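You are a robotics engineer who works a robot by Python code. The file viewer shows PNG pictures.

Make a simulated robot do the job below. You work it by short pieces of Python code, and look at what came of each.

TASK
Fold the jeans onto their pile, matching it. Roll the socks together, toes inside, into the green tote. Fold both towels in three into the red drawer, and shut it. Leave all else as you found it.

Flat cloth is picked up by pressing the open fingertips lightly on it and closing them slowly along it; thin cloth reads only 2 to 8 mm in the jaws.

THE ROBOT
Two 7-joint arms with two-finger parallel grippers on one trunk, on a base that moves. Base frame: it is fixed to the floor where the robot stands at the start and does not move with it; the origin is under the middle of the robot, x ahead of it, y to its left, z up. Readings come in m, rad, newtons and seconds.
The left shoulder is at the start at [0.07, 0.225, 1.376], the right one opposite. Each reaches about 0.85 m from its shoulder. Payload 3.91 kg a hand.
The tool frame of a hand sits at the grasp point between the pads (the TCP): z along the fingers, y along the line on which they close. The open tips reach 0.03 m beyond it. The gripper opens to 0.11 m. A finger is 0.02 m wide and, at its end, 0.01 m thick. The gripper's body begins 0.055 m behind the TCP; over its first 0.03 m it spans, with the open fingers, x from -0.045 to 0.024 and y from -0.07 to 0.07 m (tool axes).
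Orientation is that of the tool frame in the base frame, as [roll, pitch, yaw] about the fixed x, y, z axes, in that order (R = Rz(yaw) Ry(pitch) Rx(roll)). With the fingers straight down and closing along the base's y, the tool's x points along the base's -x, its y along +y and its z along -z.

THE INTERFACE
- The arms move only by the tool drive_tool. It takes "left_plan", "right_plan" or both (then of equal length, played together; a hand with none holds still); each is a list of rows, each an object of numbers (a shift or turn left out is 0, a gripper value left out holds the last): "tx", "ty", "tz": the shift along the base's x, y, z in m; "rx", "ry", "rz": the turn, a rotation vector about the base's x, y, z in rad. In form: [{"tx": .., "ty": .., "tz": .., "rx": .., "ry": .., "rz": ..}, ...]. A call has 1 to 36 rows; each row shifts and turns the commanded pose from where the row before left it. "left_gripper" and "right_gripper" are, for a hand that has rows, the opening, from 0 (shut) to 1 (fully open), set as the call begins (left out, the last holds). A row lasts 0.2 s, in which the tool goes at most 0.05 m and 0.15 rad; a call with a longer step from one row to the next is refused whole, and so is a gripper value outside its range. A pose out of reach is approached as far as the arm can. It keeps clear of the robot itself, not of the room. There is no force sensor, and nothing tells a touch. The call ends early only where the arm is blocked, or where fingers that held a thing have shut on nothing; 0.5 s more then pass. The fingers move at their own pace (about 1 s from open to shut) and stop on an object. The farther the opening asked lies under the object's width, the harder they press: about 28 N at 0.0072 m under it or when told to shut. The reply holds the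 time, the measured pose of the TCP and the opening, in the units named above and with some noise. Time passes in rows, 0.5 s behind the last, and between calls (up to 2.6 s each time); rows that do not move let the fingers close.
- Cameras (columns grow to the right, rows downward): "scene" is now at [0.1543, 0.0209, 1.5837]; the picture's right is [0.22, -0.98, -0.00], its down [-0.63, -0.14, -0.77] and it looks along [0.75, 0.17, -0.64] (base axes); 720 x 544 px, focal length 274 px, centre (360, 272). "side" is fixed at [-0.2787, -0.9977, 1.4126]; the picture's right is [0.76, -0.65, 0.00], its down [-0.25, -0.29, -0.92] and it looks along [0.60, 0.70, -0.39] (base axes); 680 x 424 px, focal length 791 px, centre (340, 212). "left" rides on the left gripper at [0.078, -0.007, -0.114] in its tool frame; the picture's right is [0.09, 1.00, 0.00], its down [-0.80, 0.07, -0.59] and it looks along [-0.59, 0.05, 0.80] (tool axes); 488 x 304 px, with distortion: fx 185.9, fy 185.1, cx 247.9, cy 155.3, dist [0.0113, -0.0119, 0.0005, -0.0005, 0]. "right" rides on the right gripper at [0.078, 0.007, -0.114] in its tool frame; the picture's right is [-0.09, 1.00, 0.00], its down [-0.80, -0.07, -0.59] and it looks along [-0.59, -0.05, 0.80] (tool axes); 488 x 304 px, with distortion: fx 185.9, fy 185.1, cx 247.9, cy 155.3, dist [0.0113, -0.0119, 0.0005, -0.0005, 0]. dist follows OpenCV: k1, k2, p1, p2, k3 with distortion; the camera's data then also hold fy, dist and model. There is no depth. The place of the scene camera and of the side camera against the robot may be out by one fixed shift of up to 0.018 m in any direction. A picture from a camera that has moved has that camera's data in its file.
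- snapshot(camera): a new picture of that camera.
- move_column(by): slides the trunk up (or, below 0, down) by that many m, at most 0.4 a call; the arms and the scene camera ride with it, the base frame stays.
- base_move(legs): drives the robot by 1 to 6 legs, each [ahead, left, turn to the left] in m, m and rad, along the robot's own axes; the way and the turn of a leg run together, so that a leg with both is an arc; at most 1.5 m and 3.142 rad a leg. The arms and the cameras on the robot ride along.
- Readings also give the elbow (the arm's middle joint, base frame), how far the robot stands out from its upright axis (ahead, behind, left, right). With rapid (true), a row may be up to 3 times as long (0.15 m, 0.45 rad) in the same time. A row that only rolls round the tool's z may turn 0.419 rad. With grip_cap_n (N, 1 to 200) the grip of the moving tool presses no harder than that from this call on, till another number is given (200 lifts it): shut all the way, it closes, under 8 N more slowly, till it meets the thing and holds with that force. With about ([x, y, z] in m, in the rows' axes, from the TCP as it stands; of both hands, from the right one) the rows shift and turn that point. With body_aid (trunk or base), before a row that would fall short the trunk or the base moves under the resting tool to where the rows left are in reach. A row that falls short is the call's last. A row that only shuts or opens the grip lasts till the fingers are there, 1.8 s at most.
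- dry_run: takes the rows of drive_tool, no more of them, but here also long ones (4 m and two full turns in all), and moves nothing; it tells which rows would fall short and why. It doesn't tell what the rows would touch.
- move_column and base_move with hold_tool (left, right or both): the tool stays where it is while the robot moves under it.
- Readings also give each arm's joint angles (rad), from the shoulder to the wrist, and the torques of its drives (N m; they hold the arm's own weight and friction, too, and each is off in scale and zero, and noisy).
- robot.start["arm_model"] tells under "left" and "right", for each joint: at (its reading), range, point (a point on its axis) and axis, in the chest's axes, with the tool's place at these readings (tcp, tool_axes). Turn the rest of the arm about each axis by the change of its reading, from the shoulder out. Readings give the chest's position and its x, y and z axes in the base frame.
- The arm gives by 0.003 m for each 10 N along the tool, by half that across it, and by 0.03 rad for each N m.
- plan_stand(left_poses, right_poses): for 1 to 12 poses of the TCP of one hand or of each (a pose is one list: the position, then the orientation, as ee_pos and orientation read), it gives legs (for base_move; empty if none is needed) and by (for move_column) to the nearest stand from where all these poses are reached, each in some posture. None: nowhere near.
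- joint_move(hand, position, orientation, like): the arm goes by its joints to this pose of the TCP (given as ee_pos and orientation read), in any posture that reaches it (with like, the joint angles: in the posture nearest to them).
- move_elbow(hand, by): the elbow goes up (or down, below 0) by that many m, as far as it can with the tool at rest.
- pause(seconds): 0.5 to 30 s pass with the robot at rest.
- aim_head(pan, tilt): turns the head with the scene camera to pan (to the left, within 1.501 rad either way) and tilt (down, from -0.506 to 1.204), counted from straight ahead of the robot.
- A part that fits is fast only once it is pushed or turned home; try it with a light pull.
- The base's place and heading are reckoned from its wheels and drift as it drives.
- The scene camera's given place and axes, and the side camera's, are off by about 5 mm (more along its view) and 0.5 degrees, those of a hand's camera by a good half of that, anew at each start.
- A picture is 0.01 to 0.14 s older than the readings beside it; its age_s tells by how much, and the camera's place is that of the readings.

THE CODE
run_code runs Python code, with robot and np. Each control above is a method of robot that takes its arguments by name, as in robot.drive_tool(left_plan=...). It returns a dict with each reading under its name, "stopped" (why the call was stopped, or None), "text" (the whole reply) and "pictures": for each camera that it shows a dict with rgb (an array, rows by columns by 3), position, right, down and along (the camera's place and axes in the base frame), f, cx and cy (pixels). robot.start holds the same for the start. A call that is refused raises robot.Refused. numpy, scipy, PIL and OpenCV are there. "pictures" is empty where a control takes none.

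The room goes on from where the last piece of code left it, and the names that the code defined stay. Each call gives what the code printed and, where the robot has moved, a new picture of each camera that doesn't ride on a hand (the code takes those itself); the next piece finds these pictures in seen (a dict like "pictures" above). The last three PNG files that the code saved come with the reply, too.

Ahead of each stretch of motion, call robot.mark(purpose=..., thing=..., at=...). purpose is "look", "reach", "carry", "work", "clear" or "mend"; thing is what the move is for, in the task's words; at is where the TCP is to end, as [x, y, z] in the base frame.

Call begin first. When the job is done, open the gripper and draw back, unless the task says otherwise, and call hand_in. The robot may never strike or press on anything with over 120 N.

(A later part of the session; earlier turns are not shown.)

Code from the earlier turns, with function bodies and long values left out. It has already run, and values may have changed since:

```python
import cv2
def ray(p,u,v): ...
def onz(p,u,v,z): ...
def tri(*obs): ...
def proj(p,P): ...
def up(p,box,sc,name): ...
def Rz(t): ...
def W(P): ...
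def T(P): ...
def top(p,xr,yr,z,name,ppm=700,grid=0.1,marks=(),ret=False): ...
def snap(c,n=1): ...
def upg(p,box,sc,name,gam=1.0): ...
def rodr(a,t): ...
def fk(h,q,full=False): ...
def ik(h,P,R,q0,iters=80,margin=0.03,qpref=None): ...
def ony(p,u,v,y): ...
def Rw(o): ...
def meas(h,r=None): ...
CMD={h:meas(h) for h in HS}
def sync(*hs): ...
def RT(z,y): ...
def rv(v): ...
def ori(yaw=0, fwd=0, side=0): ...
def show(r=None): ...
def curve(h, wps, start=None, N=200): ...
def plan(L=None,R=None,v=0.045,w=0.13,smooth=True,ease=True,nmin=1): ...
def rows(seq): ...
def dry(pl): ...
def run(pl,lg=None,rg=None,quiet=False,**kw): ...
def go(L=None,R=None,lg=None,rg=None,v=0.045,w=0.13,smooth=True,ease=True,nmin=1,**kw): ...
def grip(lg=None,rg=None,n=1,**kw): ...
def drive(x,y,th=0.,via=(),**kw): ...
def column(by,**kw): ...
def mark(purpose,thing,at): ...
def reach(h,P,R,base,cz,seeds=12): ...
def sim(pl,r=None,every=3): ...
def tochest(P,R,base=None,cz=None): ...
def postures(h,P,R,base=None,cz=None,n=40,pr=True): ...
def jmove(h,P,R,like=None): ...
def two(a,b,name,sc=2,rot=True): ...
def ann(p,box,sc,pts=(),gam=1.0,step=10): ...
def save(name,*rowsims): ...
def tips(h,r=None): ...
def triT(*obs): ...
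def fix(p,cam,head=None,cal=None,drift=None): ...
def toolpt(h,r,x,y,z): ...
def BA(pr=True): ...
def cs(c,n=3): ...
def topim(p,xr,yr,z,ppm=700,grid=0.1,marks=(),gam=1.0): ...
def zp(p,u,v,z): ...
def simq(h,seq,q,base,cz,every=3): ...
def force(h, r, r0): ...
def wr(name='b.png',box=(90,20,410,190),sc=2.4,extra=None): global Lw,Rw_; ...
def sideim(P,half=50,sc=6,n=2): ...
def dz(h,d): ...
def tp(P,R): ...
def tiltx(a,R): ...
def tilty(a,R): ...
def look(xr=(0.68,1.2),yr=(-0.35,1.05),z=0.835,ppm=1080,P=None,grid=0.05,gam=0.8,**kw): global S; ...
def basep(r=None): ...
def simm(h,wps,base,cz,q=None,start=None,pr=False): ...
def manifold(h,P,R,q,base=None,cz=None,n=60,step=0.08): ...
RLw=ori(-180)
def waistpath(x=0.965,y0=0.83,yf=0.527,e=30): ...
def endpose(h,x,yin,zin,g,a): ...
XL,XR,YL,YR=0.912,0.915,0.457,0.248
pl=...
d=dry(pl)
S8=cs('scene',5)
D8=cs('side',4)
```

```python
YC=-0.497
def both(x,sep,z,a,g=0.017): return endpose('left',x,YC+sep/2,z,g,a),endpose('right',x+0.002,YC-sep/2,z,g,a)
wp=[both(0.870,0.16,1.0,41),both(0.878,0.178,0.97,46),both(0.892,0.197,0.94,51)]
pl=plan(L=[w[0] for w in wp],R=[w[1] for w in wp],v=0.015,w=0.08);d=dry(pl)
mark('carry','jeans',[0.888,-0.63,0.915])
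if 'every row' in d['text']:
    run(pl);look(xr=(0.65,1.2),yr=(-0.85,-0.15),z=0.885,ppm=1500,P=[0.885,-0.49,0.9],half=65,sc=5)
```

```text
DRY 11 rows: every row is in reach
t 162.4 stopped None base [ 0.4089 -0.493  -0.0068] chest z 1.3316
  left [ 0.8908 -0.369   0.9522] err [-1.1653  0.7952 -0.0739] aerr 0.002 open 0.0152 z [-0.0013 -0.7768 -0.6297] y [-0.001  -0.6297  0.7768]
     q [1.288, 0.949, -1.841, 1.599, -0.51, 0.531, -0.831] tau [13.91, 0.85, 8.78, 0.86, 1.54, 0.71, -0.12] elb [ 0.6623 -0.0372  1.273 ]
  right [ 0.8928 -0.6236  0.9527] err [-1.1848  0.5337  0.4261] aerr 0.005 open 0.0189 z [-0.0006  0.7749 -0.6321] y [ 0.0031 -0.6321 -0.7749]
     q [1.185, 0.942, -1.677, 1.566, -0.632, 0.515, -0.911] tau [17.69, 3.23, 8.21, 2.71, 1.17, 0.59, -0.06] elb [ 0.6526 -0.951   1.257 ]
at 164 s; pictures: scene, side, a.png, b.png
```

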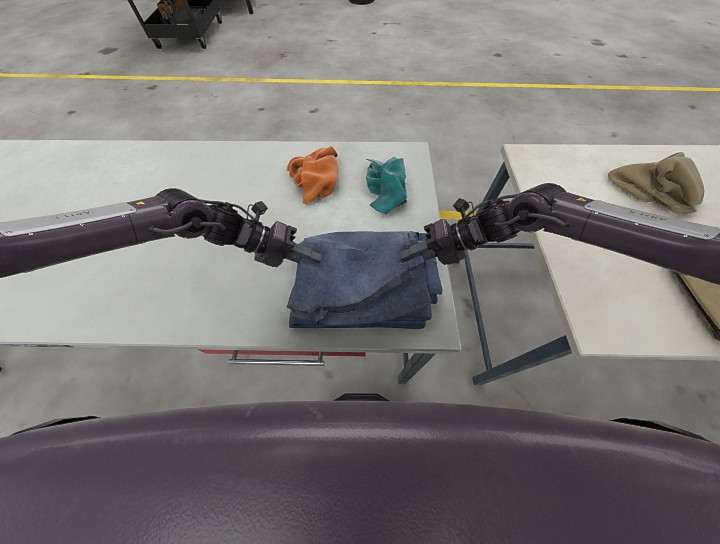

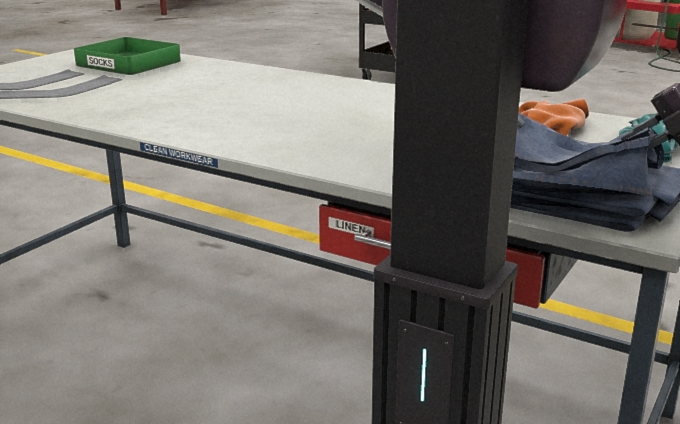

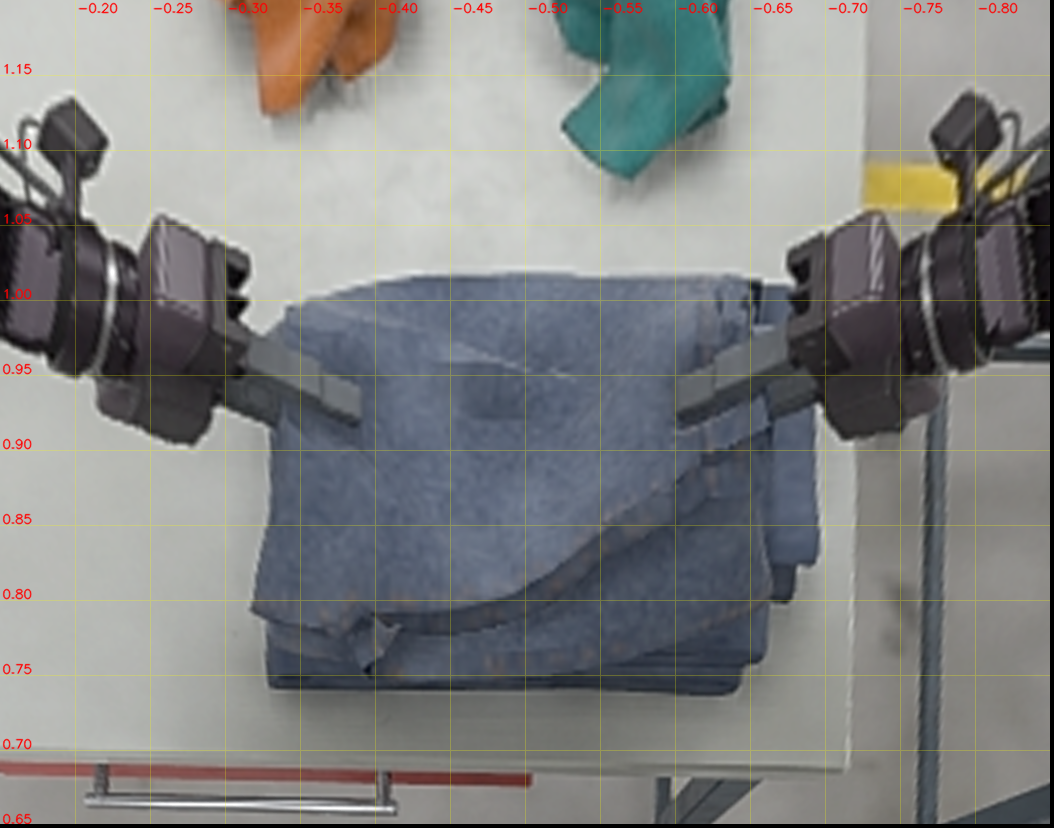

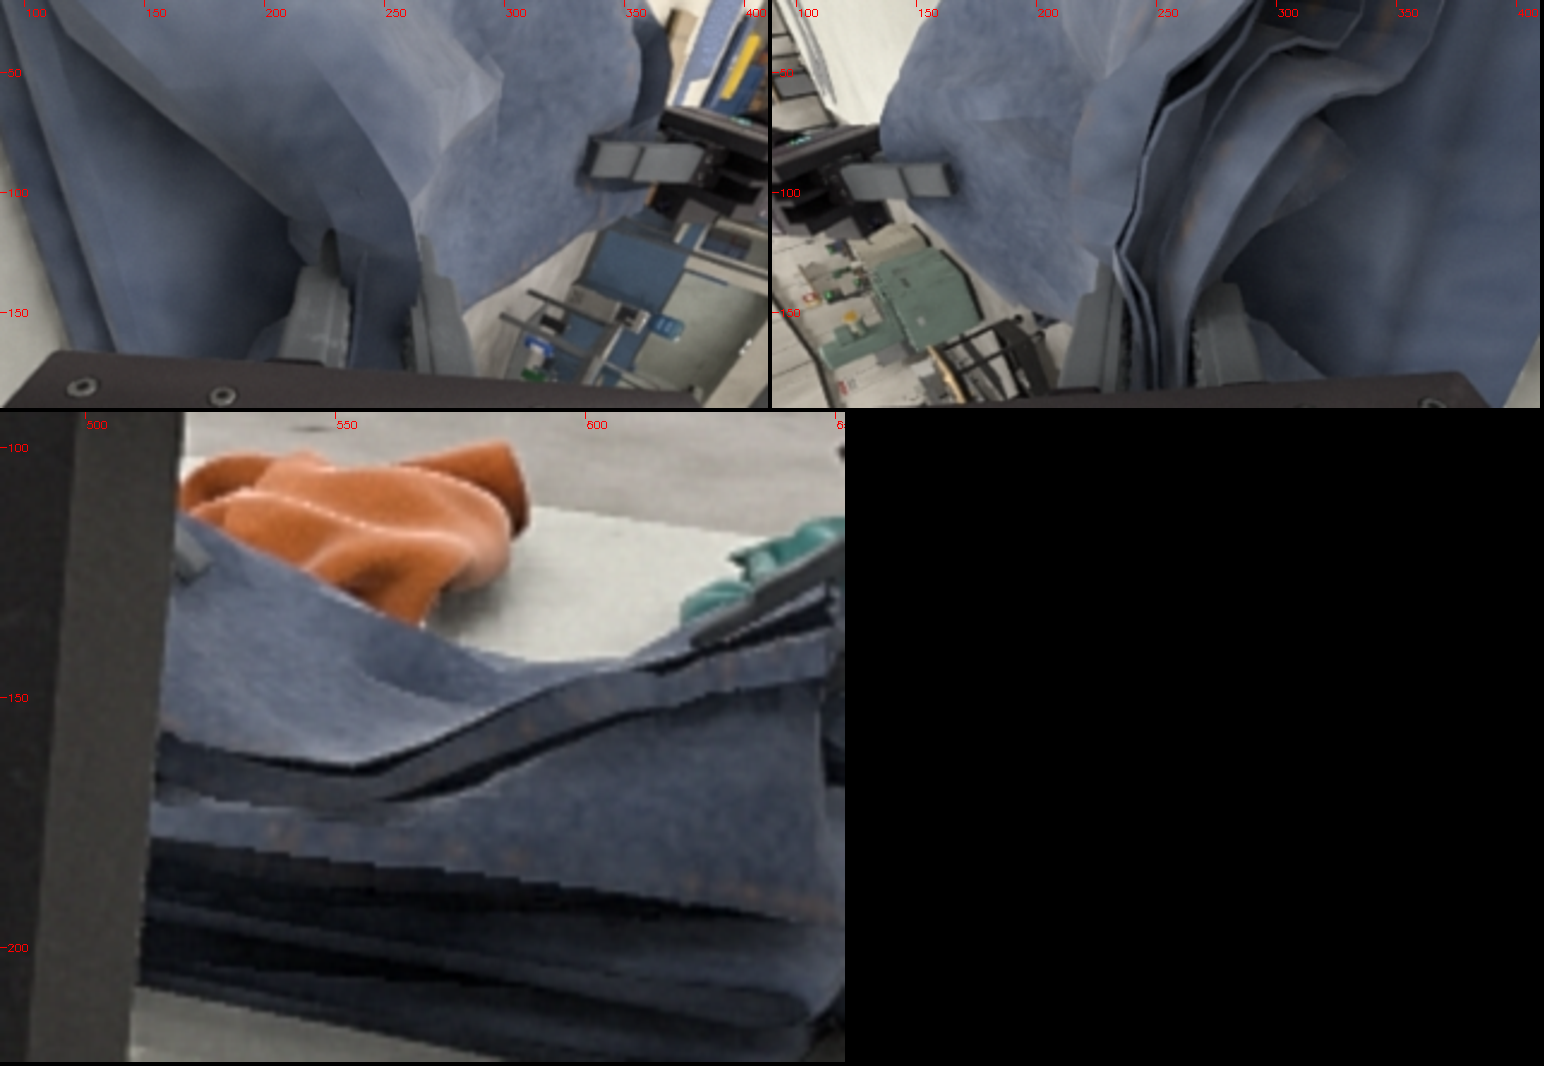

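```python
wp=[both(0.886,0.21,0.92,54),both(0.883,0.218,0.905,56)]
go(L=[w[0] for w in wp],R=[w[1] for w in wp],v=0.012,w=0.08)
look(xr=(0.65,1.2),yr=(-0.85,-0.15),z=0.89,ppm=1500,P=[0.885,-0.55,0.9],half=65,sc=5)
```

```text
t 167.5 stopped None base [ 0.4089 -0.4931 -0.0068] chest z 1.3317
  left [ 0.8827 -0.3588  0.9171] err [-0.3125 -0.3832  2.371 ] aerr 0.009 open 0.015 z [ 0.0009 -0.8336 -0.5524] y [-0.0042 -0.5524  0.8336]
     q [1.168, 0.937, -1.841, 1.496, -0.391, 0.639, -0.897] tau [10.87, 2.63, 5.83, 0.18, 0.47, 0.3, -0.13] elb [ 0.6563 -0.0395  1.2511]
  right [ 0.8848 -0.6347  0.9169] err [-0.1572  0.9002  2.171 ] aerr 0.005 open 0.0187 z [ 0.0041  0.8291 -0.559 ] y [ 0.0032 -0.559  -0.8291]
     q [1.077, 0.93, -1.682, 1.464, -0.527, 0.623, -0.984] tau [13.89, 4.68, 5.7, 2.19, 0.33, 0.39, -0.09] elb [ 0.6462 -0.9479  1.237 ]
at 169 s; pictures: scene, side, a.png, b.png
```

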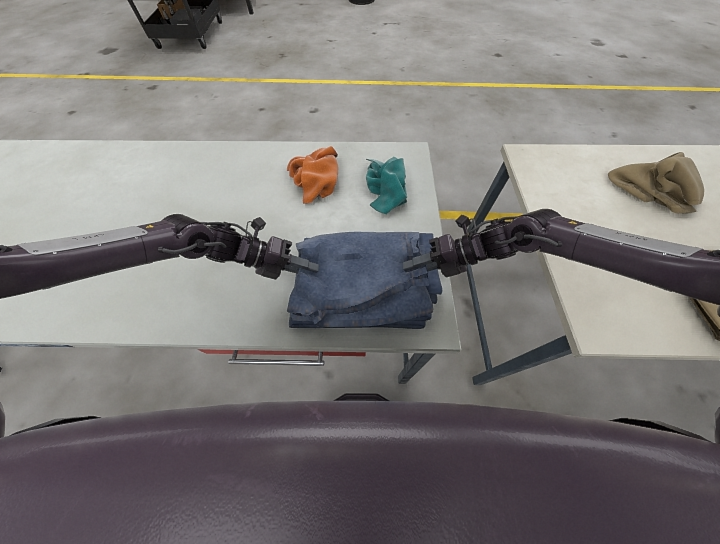

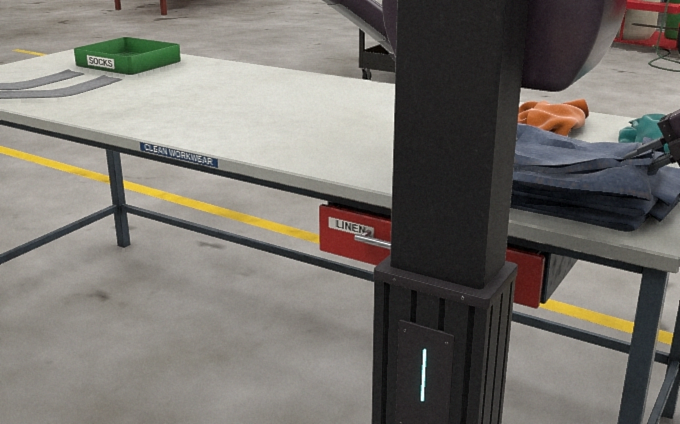

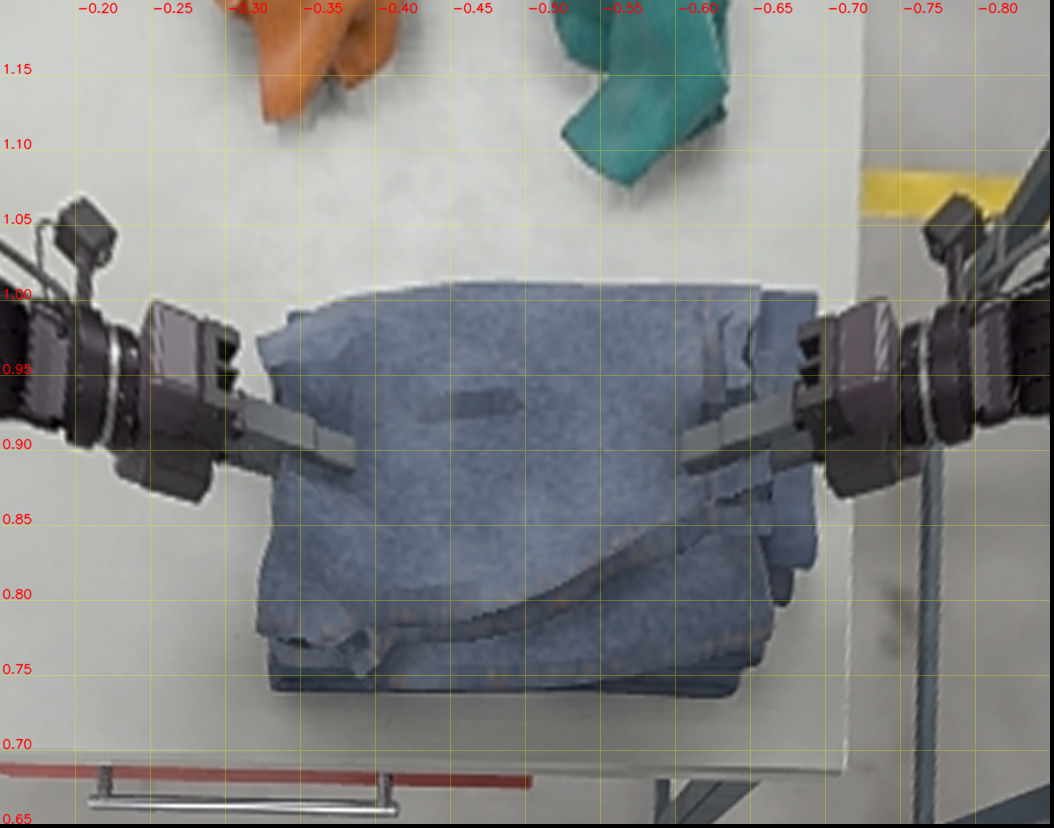

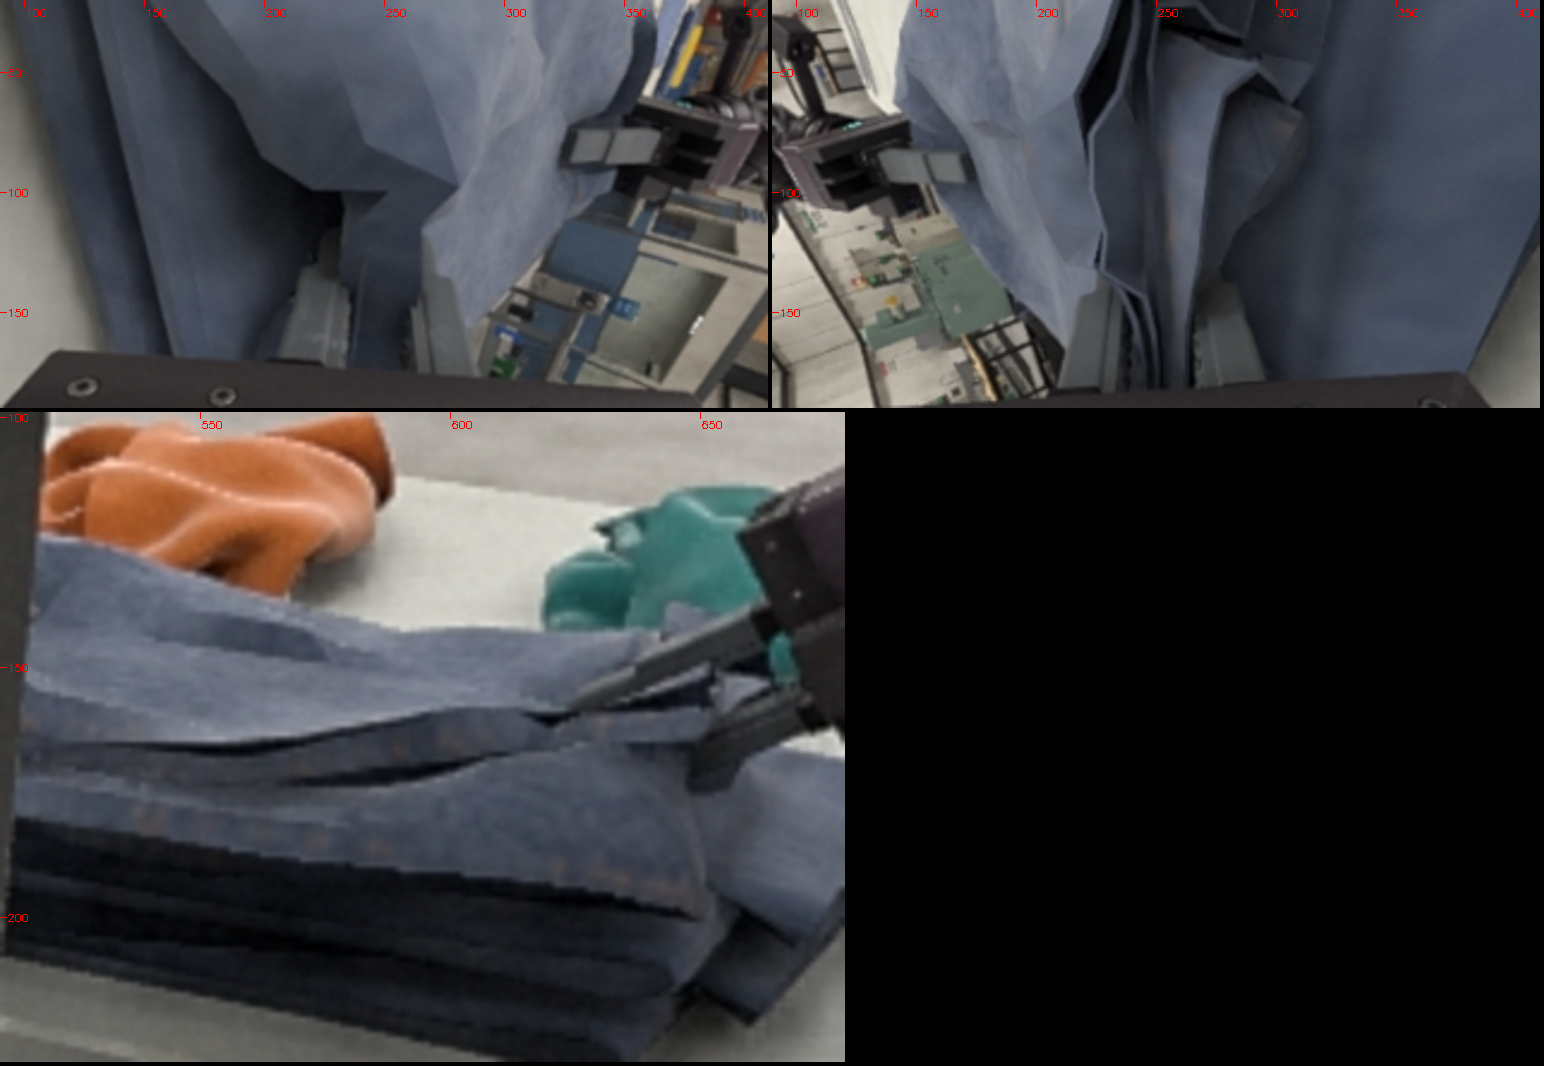

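```python
def rel(h,d,R=None): return (CMD[h][0]+np.array(d,float),R)
mark('clear','jeans',[0.885,-0.76,1.0])
go(L=[rel('left',[0,0.008,0.015])],R=[rel('right',[0,-0.008,0.015])],lg=0.045,rg=0.047,nmin=2,ease=False,quiet=True)
go(L=[rel('left',[0,0.04,0.003]),rel('left',[0,0.085,0.008]),rel('left',[0,0.12,0.07])],R=[rel('right',[0,-0.04,0.003]),rel('right',[0,-0.085,0.008]),rel('right',[0,-0.12,0.07])],v=0.02)
look(xr=(0.65,1.2),yr=(-0.85,-0.15),z=0.895,ppm=1500,P=[0.885,-0.55,0.9],half=65,sc=5)
```

```text
t 172.6 stopped None base [ 0.4089 -0.493  -0.0068] chest z 1.3315
  left [ 0.8824 -0.2299  0.9997] err [-0.6404  0.4839 -0.029 ] aerr 0.003 open 0.0451 z [ 0.0003 -0.8292 -0.559 ] y [-0.0034 -0.559   0.8292]
     q [1.44, 1.204, -1.93, 1.52, -0.653, 0.881, -1.047] tau [11.38, 0.83, 7.92, -0.55, 0.79, 0.86, -0.08] elb [0.6043 0.0045 1.309 ]
  right [ 0.8846 -0.7631  1.0003] err [-0.4041  0.5327  0.571 ] aerr 0.005 open 0.0469 z [ 0.0047  0.8291 -0.559 ] y [ 0.0005 -0.559  -0.8292]
     q [1.339, 1.185, -1.778, 1.477, -0.761, 0.874, -1.117] tau [14.89, 3.83, 7.45, 1.59, 0.43, 0.81, -0.09] elb [ 0.6011 -0.9901  1.298 ]
at 173 s; pictures: scene, side, a.png, b.png
```

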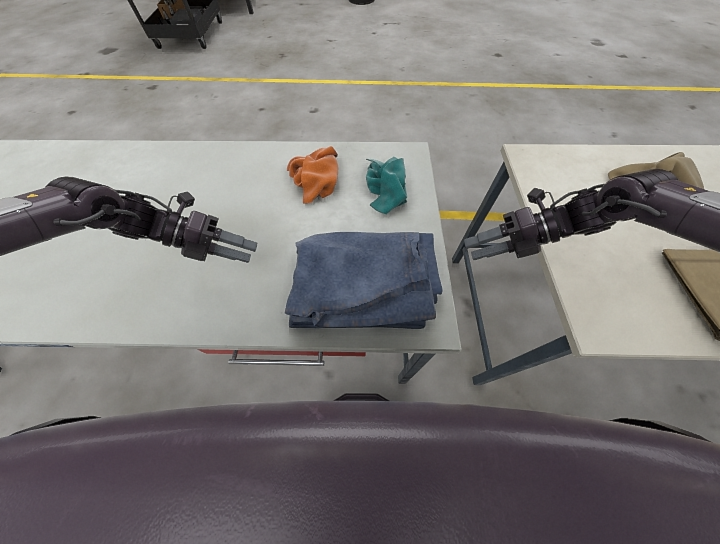

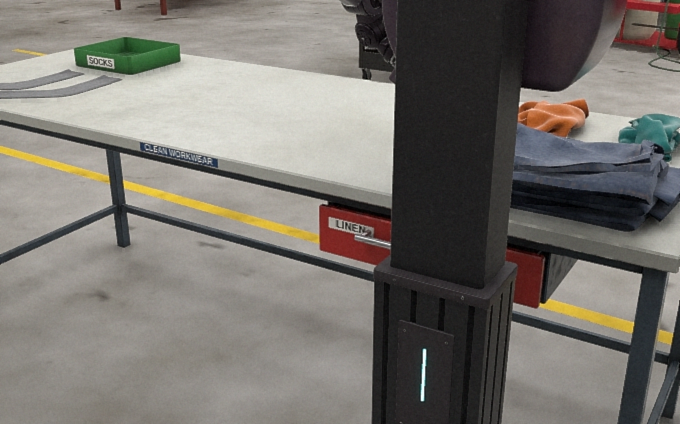

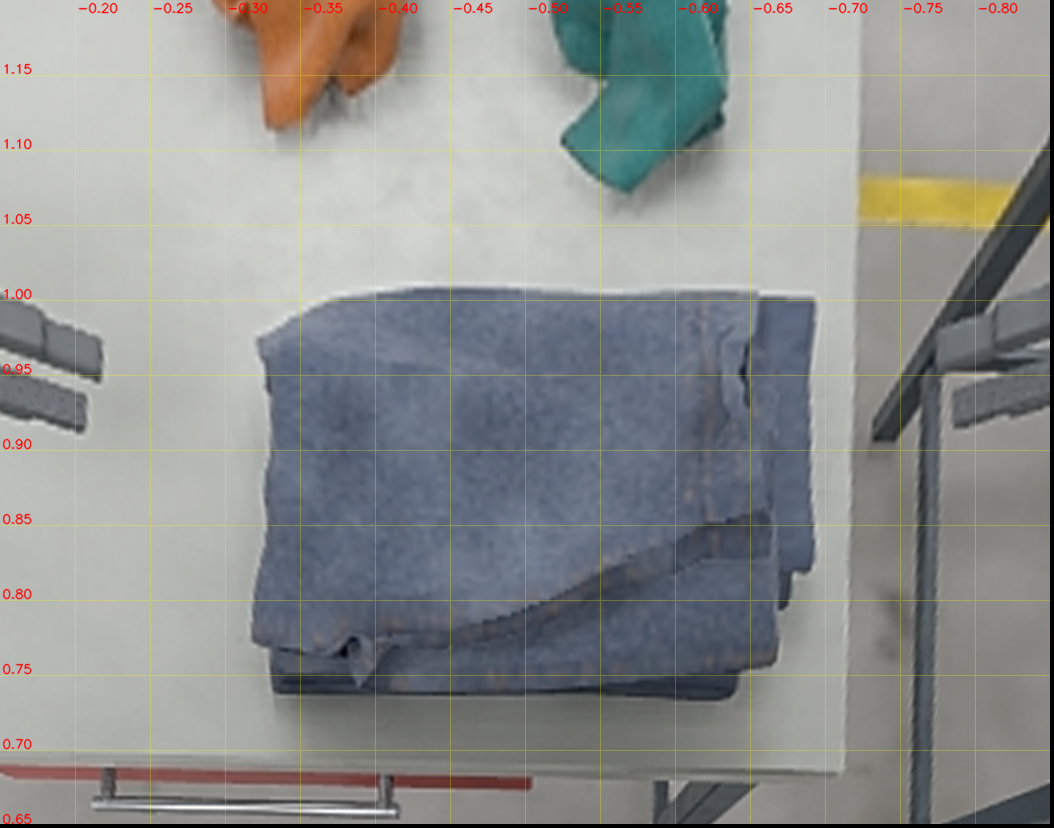

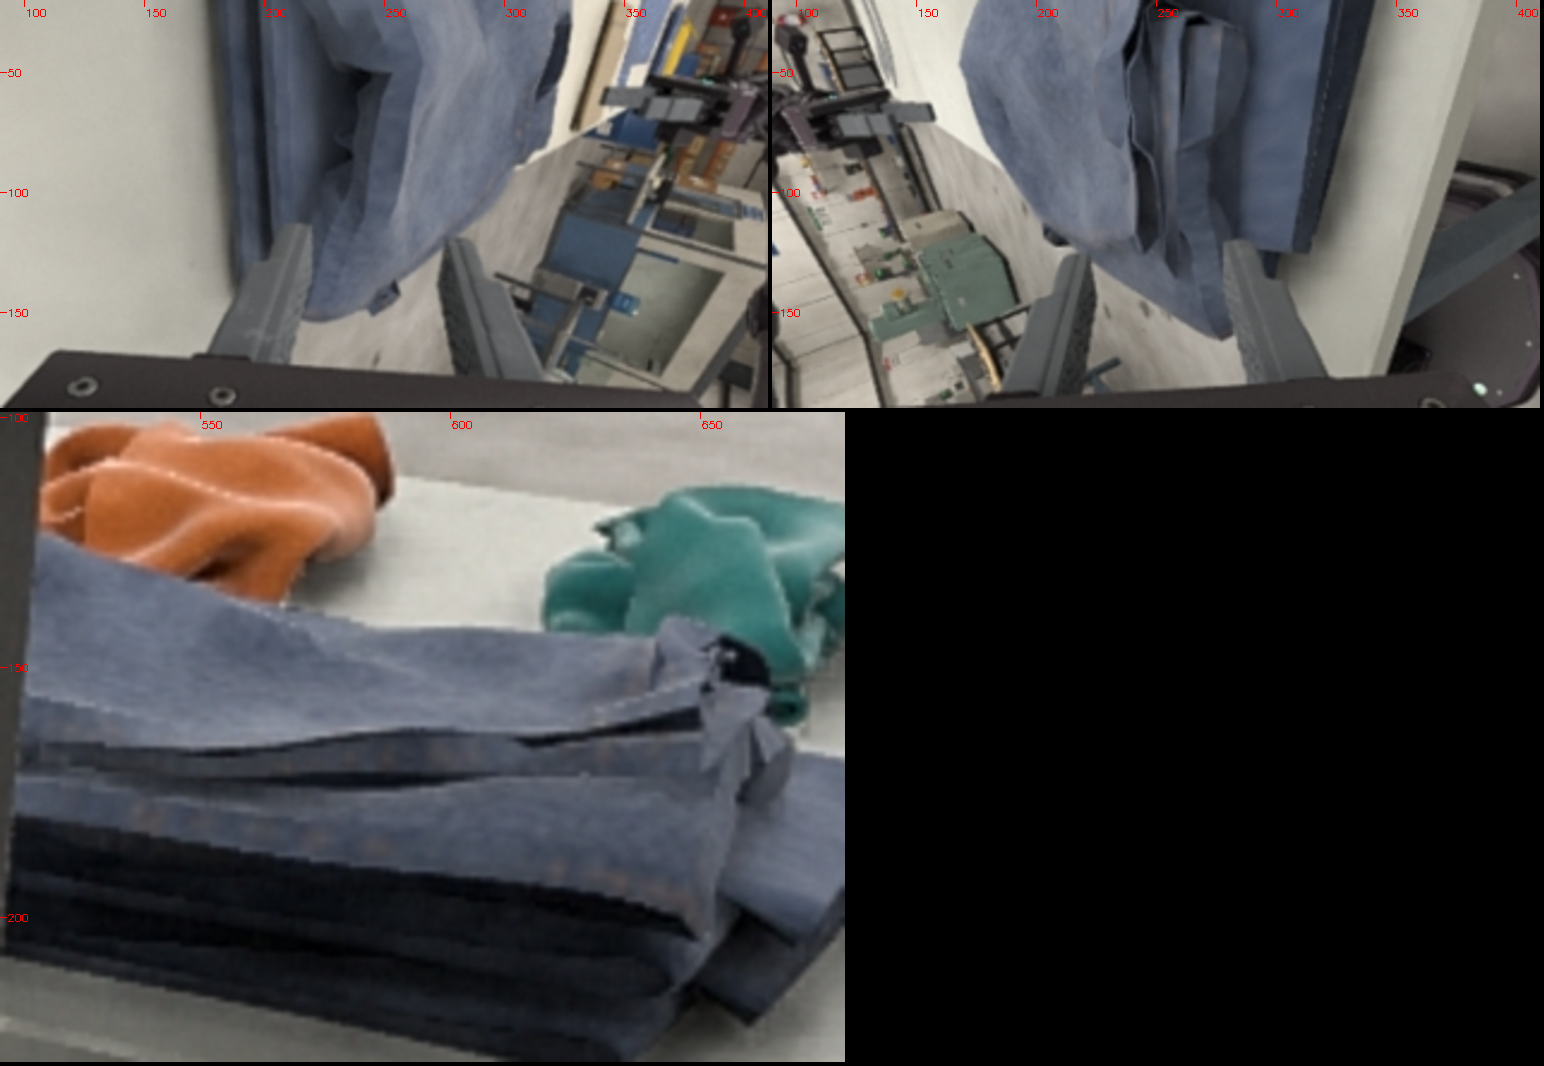

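```python
def virt(p,target,up=(0,0,1),fov=50,size=(760,560),gam=0.7):
    # upright virtual view from the same camera centre
    o=np.array(p['position']);z=W(target)-o;z/=np.linalg.norm(z);x=np.cross(z,W(up));x/=np.linalg.norm(x);y=np.cross(z,x)
    f=size[0]/2/np.tan(np.radians(fov/2));u,v=np.meshgrid(np.arange(size[0])-size[0]/2,np.arange(size[1])-size[1]/2)
    P=o+z+u[...,None]/f*x+v[...,None]/f*y;uv=(proj(p,P)-.5).astype(np.float32)
    return cv2.remap((255*(p['rgb']/255.)**gam).astype(np.uint8),uv[...,0],uv[...,1],cv2.INTER_CUBIC)
L9=cs('left',5);R9=cs('right',5);S9=cs('scene',5)
save('a.png',[virt(L9,[0.9,-0.35,0.89],fov=70),virt(R9,[0.9,-0.64,0.89],fov=70)],[ann(S9,(270,215,460,340),5,gam=0.65,step=20)])
```

```text
at 173 s; pictures: a.png
```

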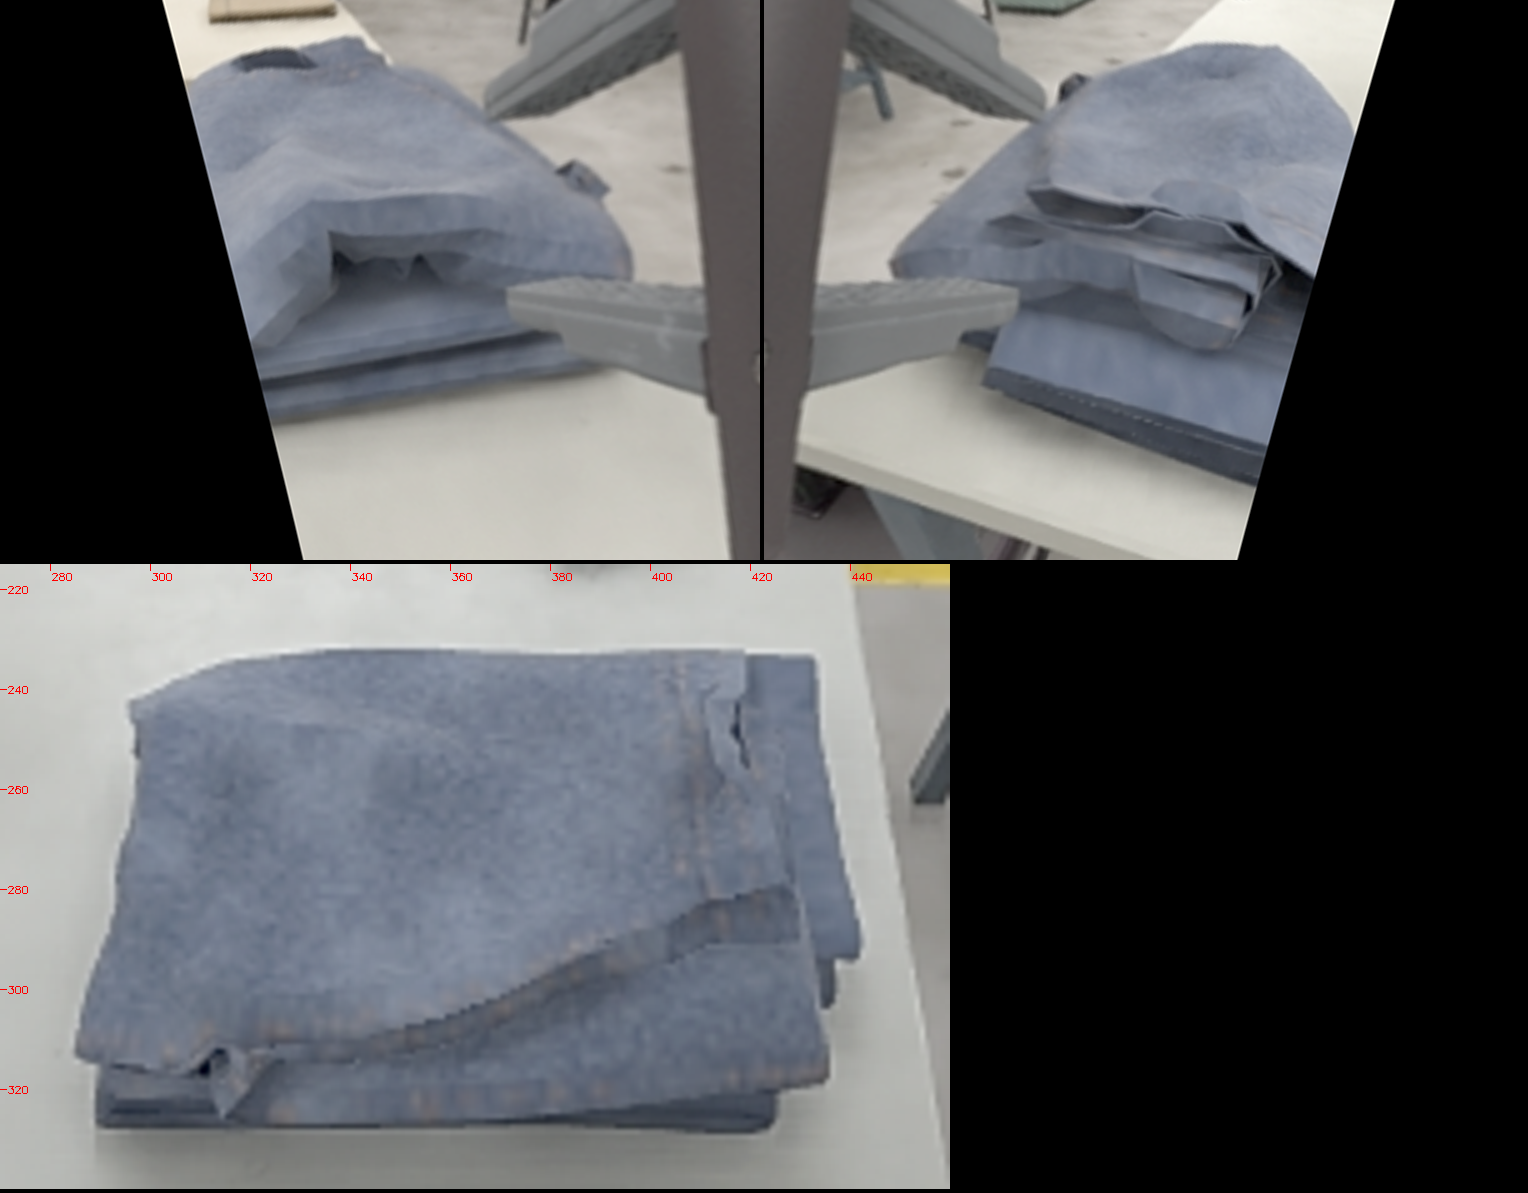

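```python
def planeim(p,yy,xr,zr,ppm=3000,gam=0.65,flip=False):
    xs=xr[0]+(np.arange(int((xr[1]-xr[0])*ppm))+.5)/ppm;zs=zr[1]-(np.arange(int((zr[1]-zr[0])*ppm))+.5)/ppm
    Z,X=np.meshgrid(zs,xs,indexing='ij');uv=(proj(p,W(np.stack([X,np.full_like(X,yy),Z],-1)))-.5).astype(np.float32)
    im=cv2.remap((255*(p['rgb']/255.)**gam).astype(np.uint8),uv[...,0],uv[...,1],cv2.INTER_CUBIC);ov=im.copy()
    for x in np.arange(np.ceil(xr[0]/.02)*.02,xr[1],.02):
        c=int((x-xr[0])*ppm);cv2.line(ov,(c,0),(c,im.shape[0]),(255,255,0),1);cv2.putText(im,'%.2f'%x,(c+2,12),0,0.42,(255,0,0),1)
    for z in np.arange(np.ceil(zr[0]/.02)*.02,zr[1],.02):
        c=int((zr[1]-z)*ppm);cv2.line(ov,(0,c),(im.shape[1],c),(255,255,0),1);cv2.putText(im,'%.2f'%z,(2,c-2),0,0.42,(255,0,0),1)
    return cv2.addWeighted(im,.75,ov,.25,0)
save('a.png',planeim(L9,-0.333,(0.72,1.06),(0.82,0.97),4000),planeim(R9,-0.655,(0.72,1.06),(0.82,0.97),4000))
```

```text
at 173 s; pictures: a.png
```

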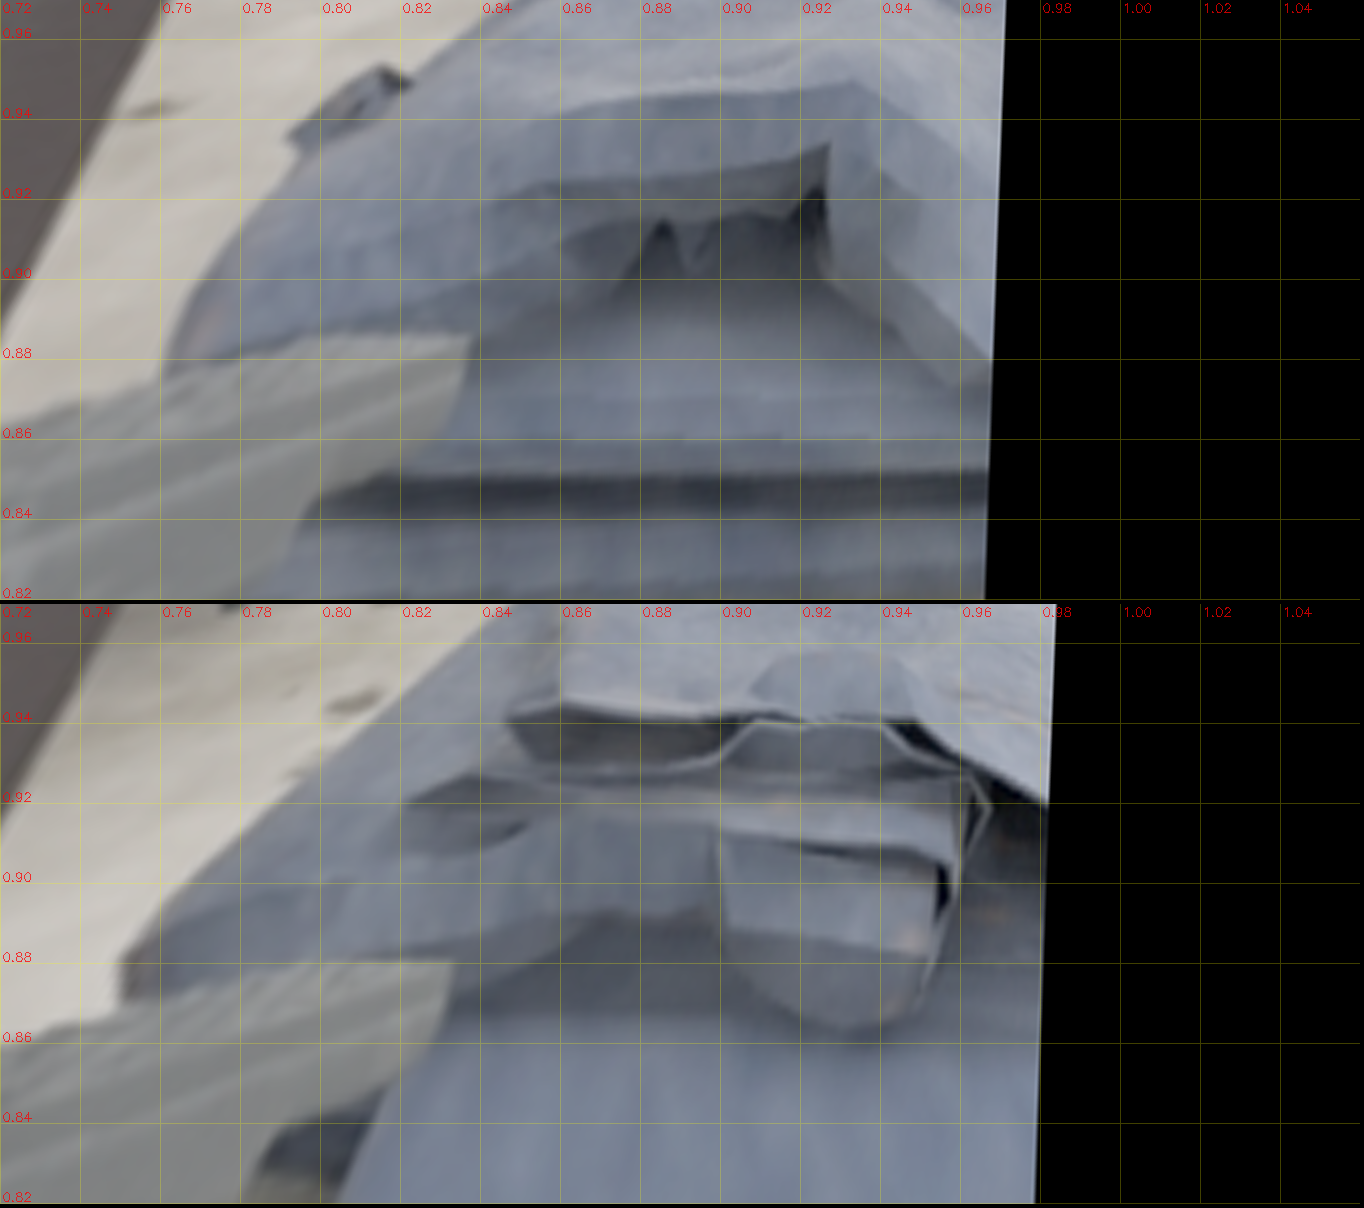

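```python
sync()
def lowpose(h,x,y,z,g,a):
    sg=1 if h=='left' else -1;R=tilty(-sg*a,RLw);a=np.radians(a)
    u=np.array([0,sg*np.cos(a),-np.sin(a)]);return tp(np.array([x,y,z])-g/2*u,R)
g=0.075;a=64
LL=[lowpose('left',0.888,-0.305,0.897,g,a),lowpose('left',0.893,-0.37,0.894,g,a),lowpose('left',0.94,-0.372,0.894,g,a),lowpose('left',0.995,-0.365,0.893,g,a),lowpose('left',1.0,-0.29,0.897,g,a),lowpose('left',0.97,-0.24,0.95,g,a)]
RR=[lowpose('right',0.882,-0.69,0.893,g,a),lowpose('right',0.884,-0.628,0.891,g,a),lowpose('right',0.93,-0.625,0.891,g,a),lowpose('right',0.985,-0.628,0.891,g,a),lowpose('right',0.99,-0.70,0.894,g,a),lowpose('right',0.96,-0.75,0.95,g,a)]
d=dry(plan(LL,RR,v=0.025,smooth=False))
if 'every row' in d['text']:
    mark('mend','jeans',RR[3][0])
    go(LL[:1],RR[:1],lg=g,rg=g,v=0.03,quiet=True)
    go(LL[1:4],RR[1:4],v=0.015,smooth=False)
    look(xr=(0.65,1.2),yr=(-0.85,-0.15),z=0.895,ppm=1500,P=[0.885,-0.55,0.9],half=65,sc=5)
```

```text
DRY 19 rows: every row is in reach
t 178.6 stopped None base [ 0.4106 -0.493  -0.0068] chest z 1.3309
  left [ 0.9964 -0.3547  0.9397] err [ 1.365  -0.2353 -0.1559] aerr 0.005 open 0.075 z [-0.0009 -0.8995 -0.4369] y [ 0.0051 -0.4369  0.8995]
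     q [1.204, 0.642, -1.829, 0.949, -0.358, 1.019, -0.827] tau [16.81, 2.12, 7.0, -0.28, 1.09, 0.65, -0.13] elb [ 0.7137 -0.1062  1.236 ]
  right [ 0.9857 -0.6386  0.9372] err [ 0.6744 -0.1049 -0.6559] aerr 0.002 open 0.0748 z [-0.0021  0.8986 -0.4387] y [-0.0012 -0.4387 -0.8986]
     q [1.164, 0.648, -1.724, 0.948, -0.532, 0.995, -0.981] tau [19.76, 3.82, 6.44, 1.51, 0.77, 0.76, -0.1] elb [ 0.7053 -0.8849  1.229 ]
at 179 s; pictures: scene, side, a.png, b.png
```

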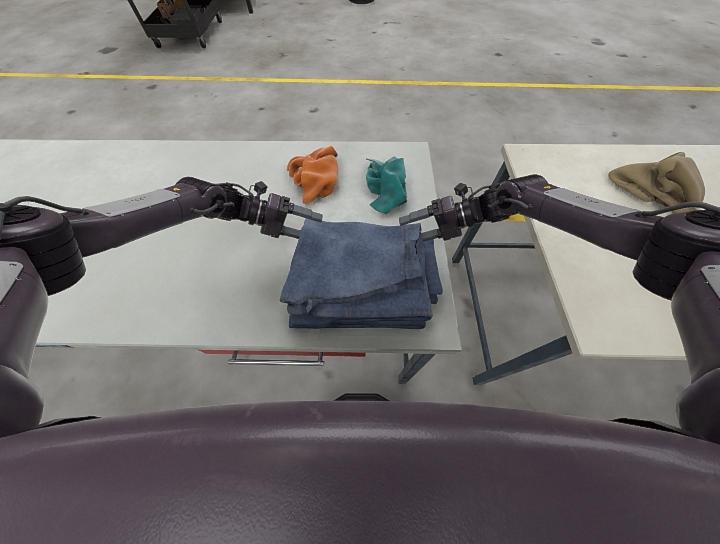

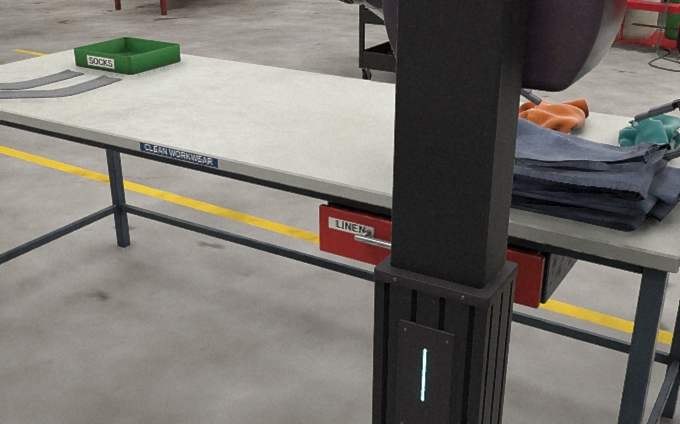

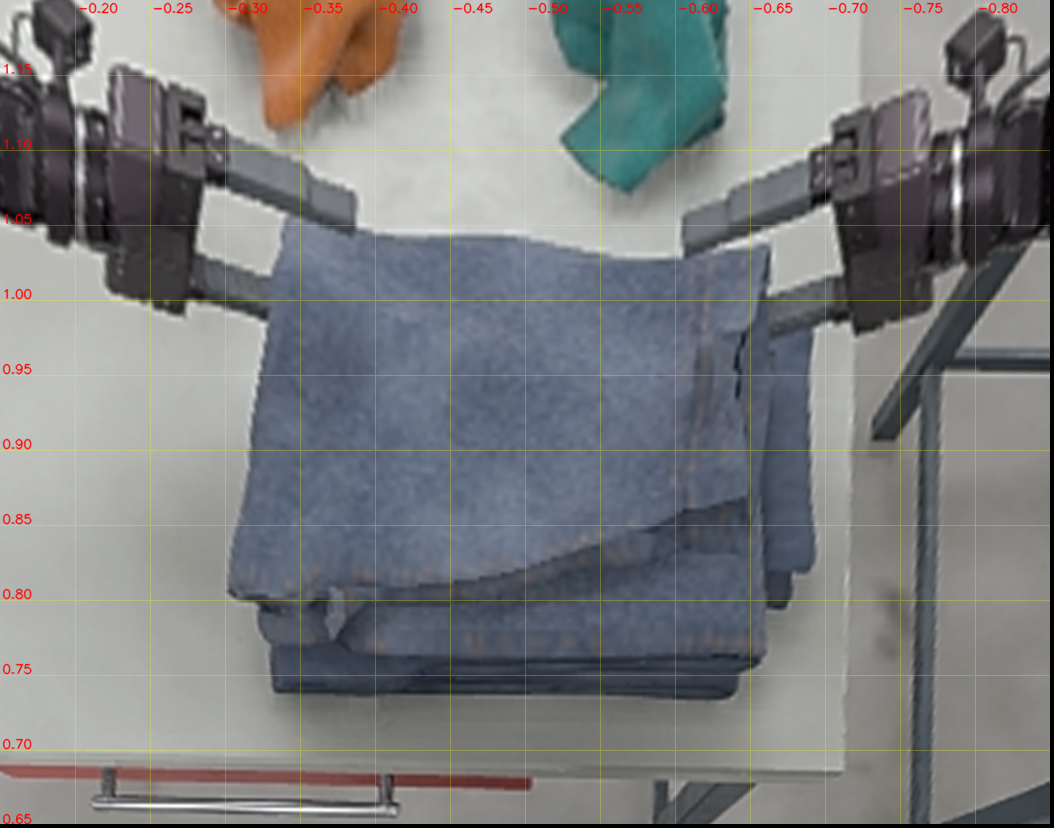

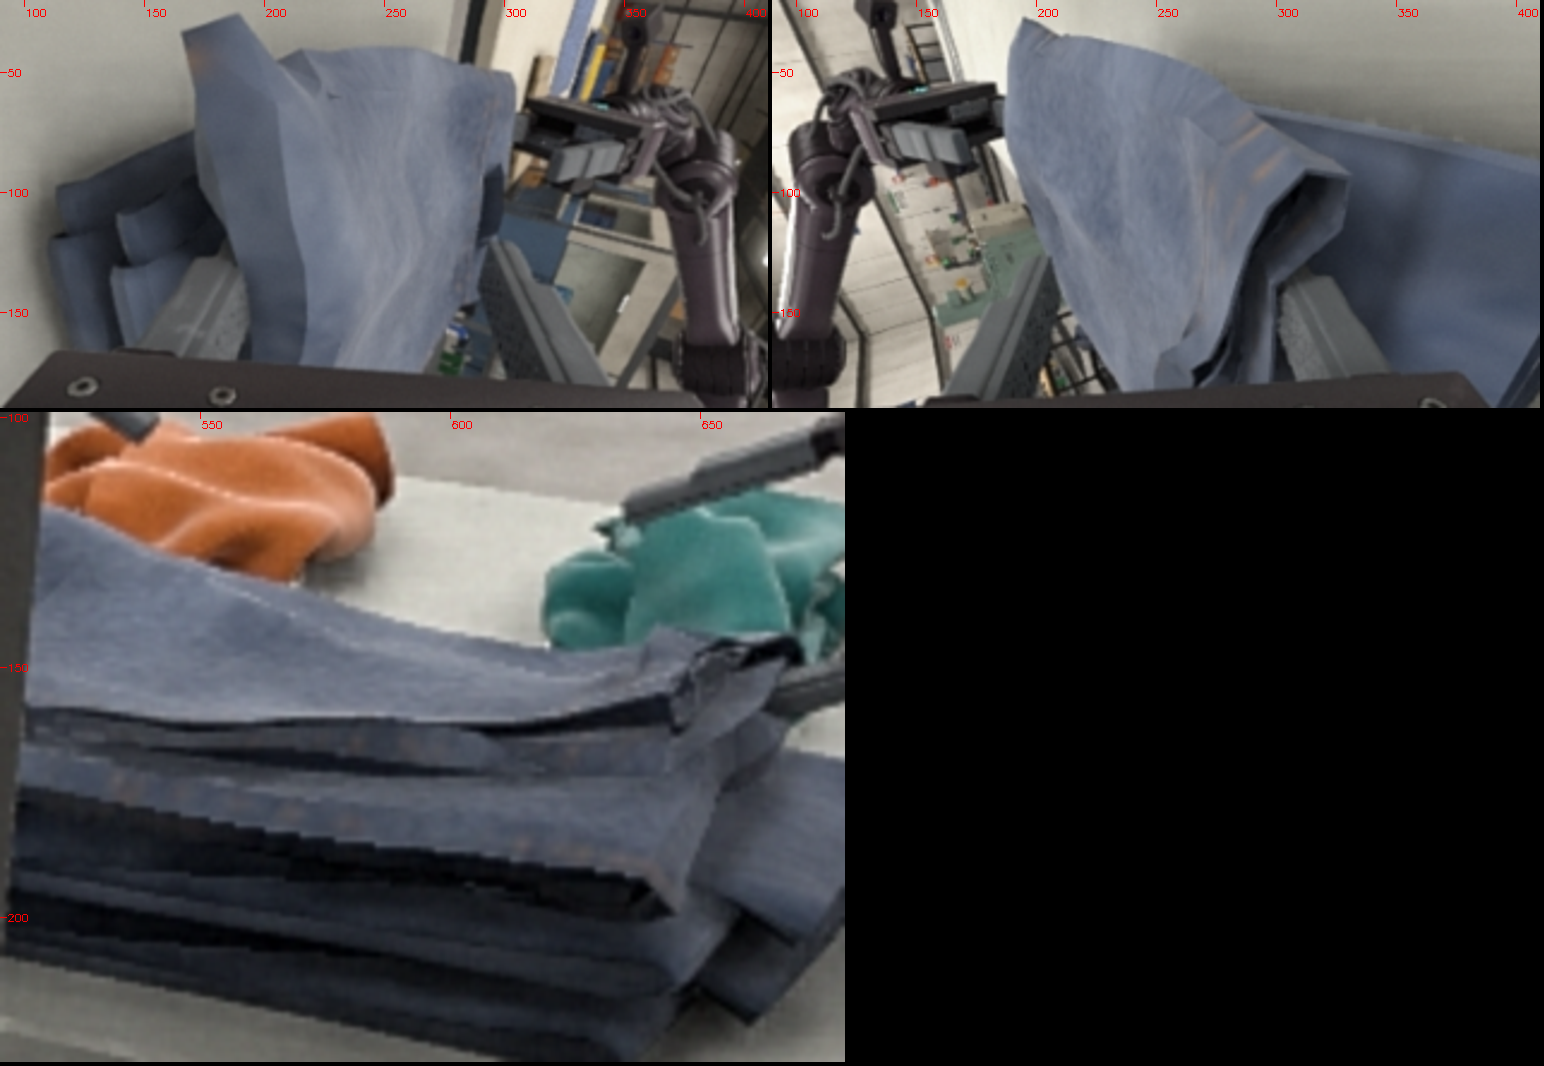

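```python
LL2=[lowpose('left',0.92,-0.355,0.892,g,a),lowpose('left',0.84,-0.35,0.892,g,a)]
mark('mend','jeans',LL2[-1][0])
go(LL2,RR[4:],v=0.018,smooth=False)
look(xr=(0.65,1.2),yr=(-0.85,-0.15),z=0.895,ppm=1500,P=[0.885,-0.55,0.9],half=65,sc=5)
```

```text
t 181.3 stopped None base [ 0.4101 -0.4932 -0.0068] chest z 1.3309
  left [ 0.841  -0.3405  0.9387] err [ 0.9613 -1.0582 -0.1559] aerr 0.003 open 0.075 z [ 0.0004 -0.8995 -0.4369] y [ 0.0024 -0.4369  0.8995]
     q [1.103, 1.098, -1.815, 1.632, -0.316, 0.728, -0.918] tau [10.19, 3.87, 6.38, 2.9, 0.66, 0.97, 0.0] elb [ 0.6162 -0.0108  1.257 ]
  right [ 0.9601 -0.7608  0.9958] err [ 0.1215 -0.2395 -1.0559] aerr 0.004 open 0.0748 z [-0.003   0.8986 -0.4387] y [-0.003  -0.4388 -0.8986]
     q [1.342, 0.906, -1.871, 1.052, -0.628, 1.18, -1.066] tau [18.51, 3.83, 6.3, 0.62, 0.48, 0.78, -0.09] elb [ 0.6686 -0.9435  1.28  ]
at 182 s; pictures: scene, side, a.png, b.png
```

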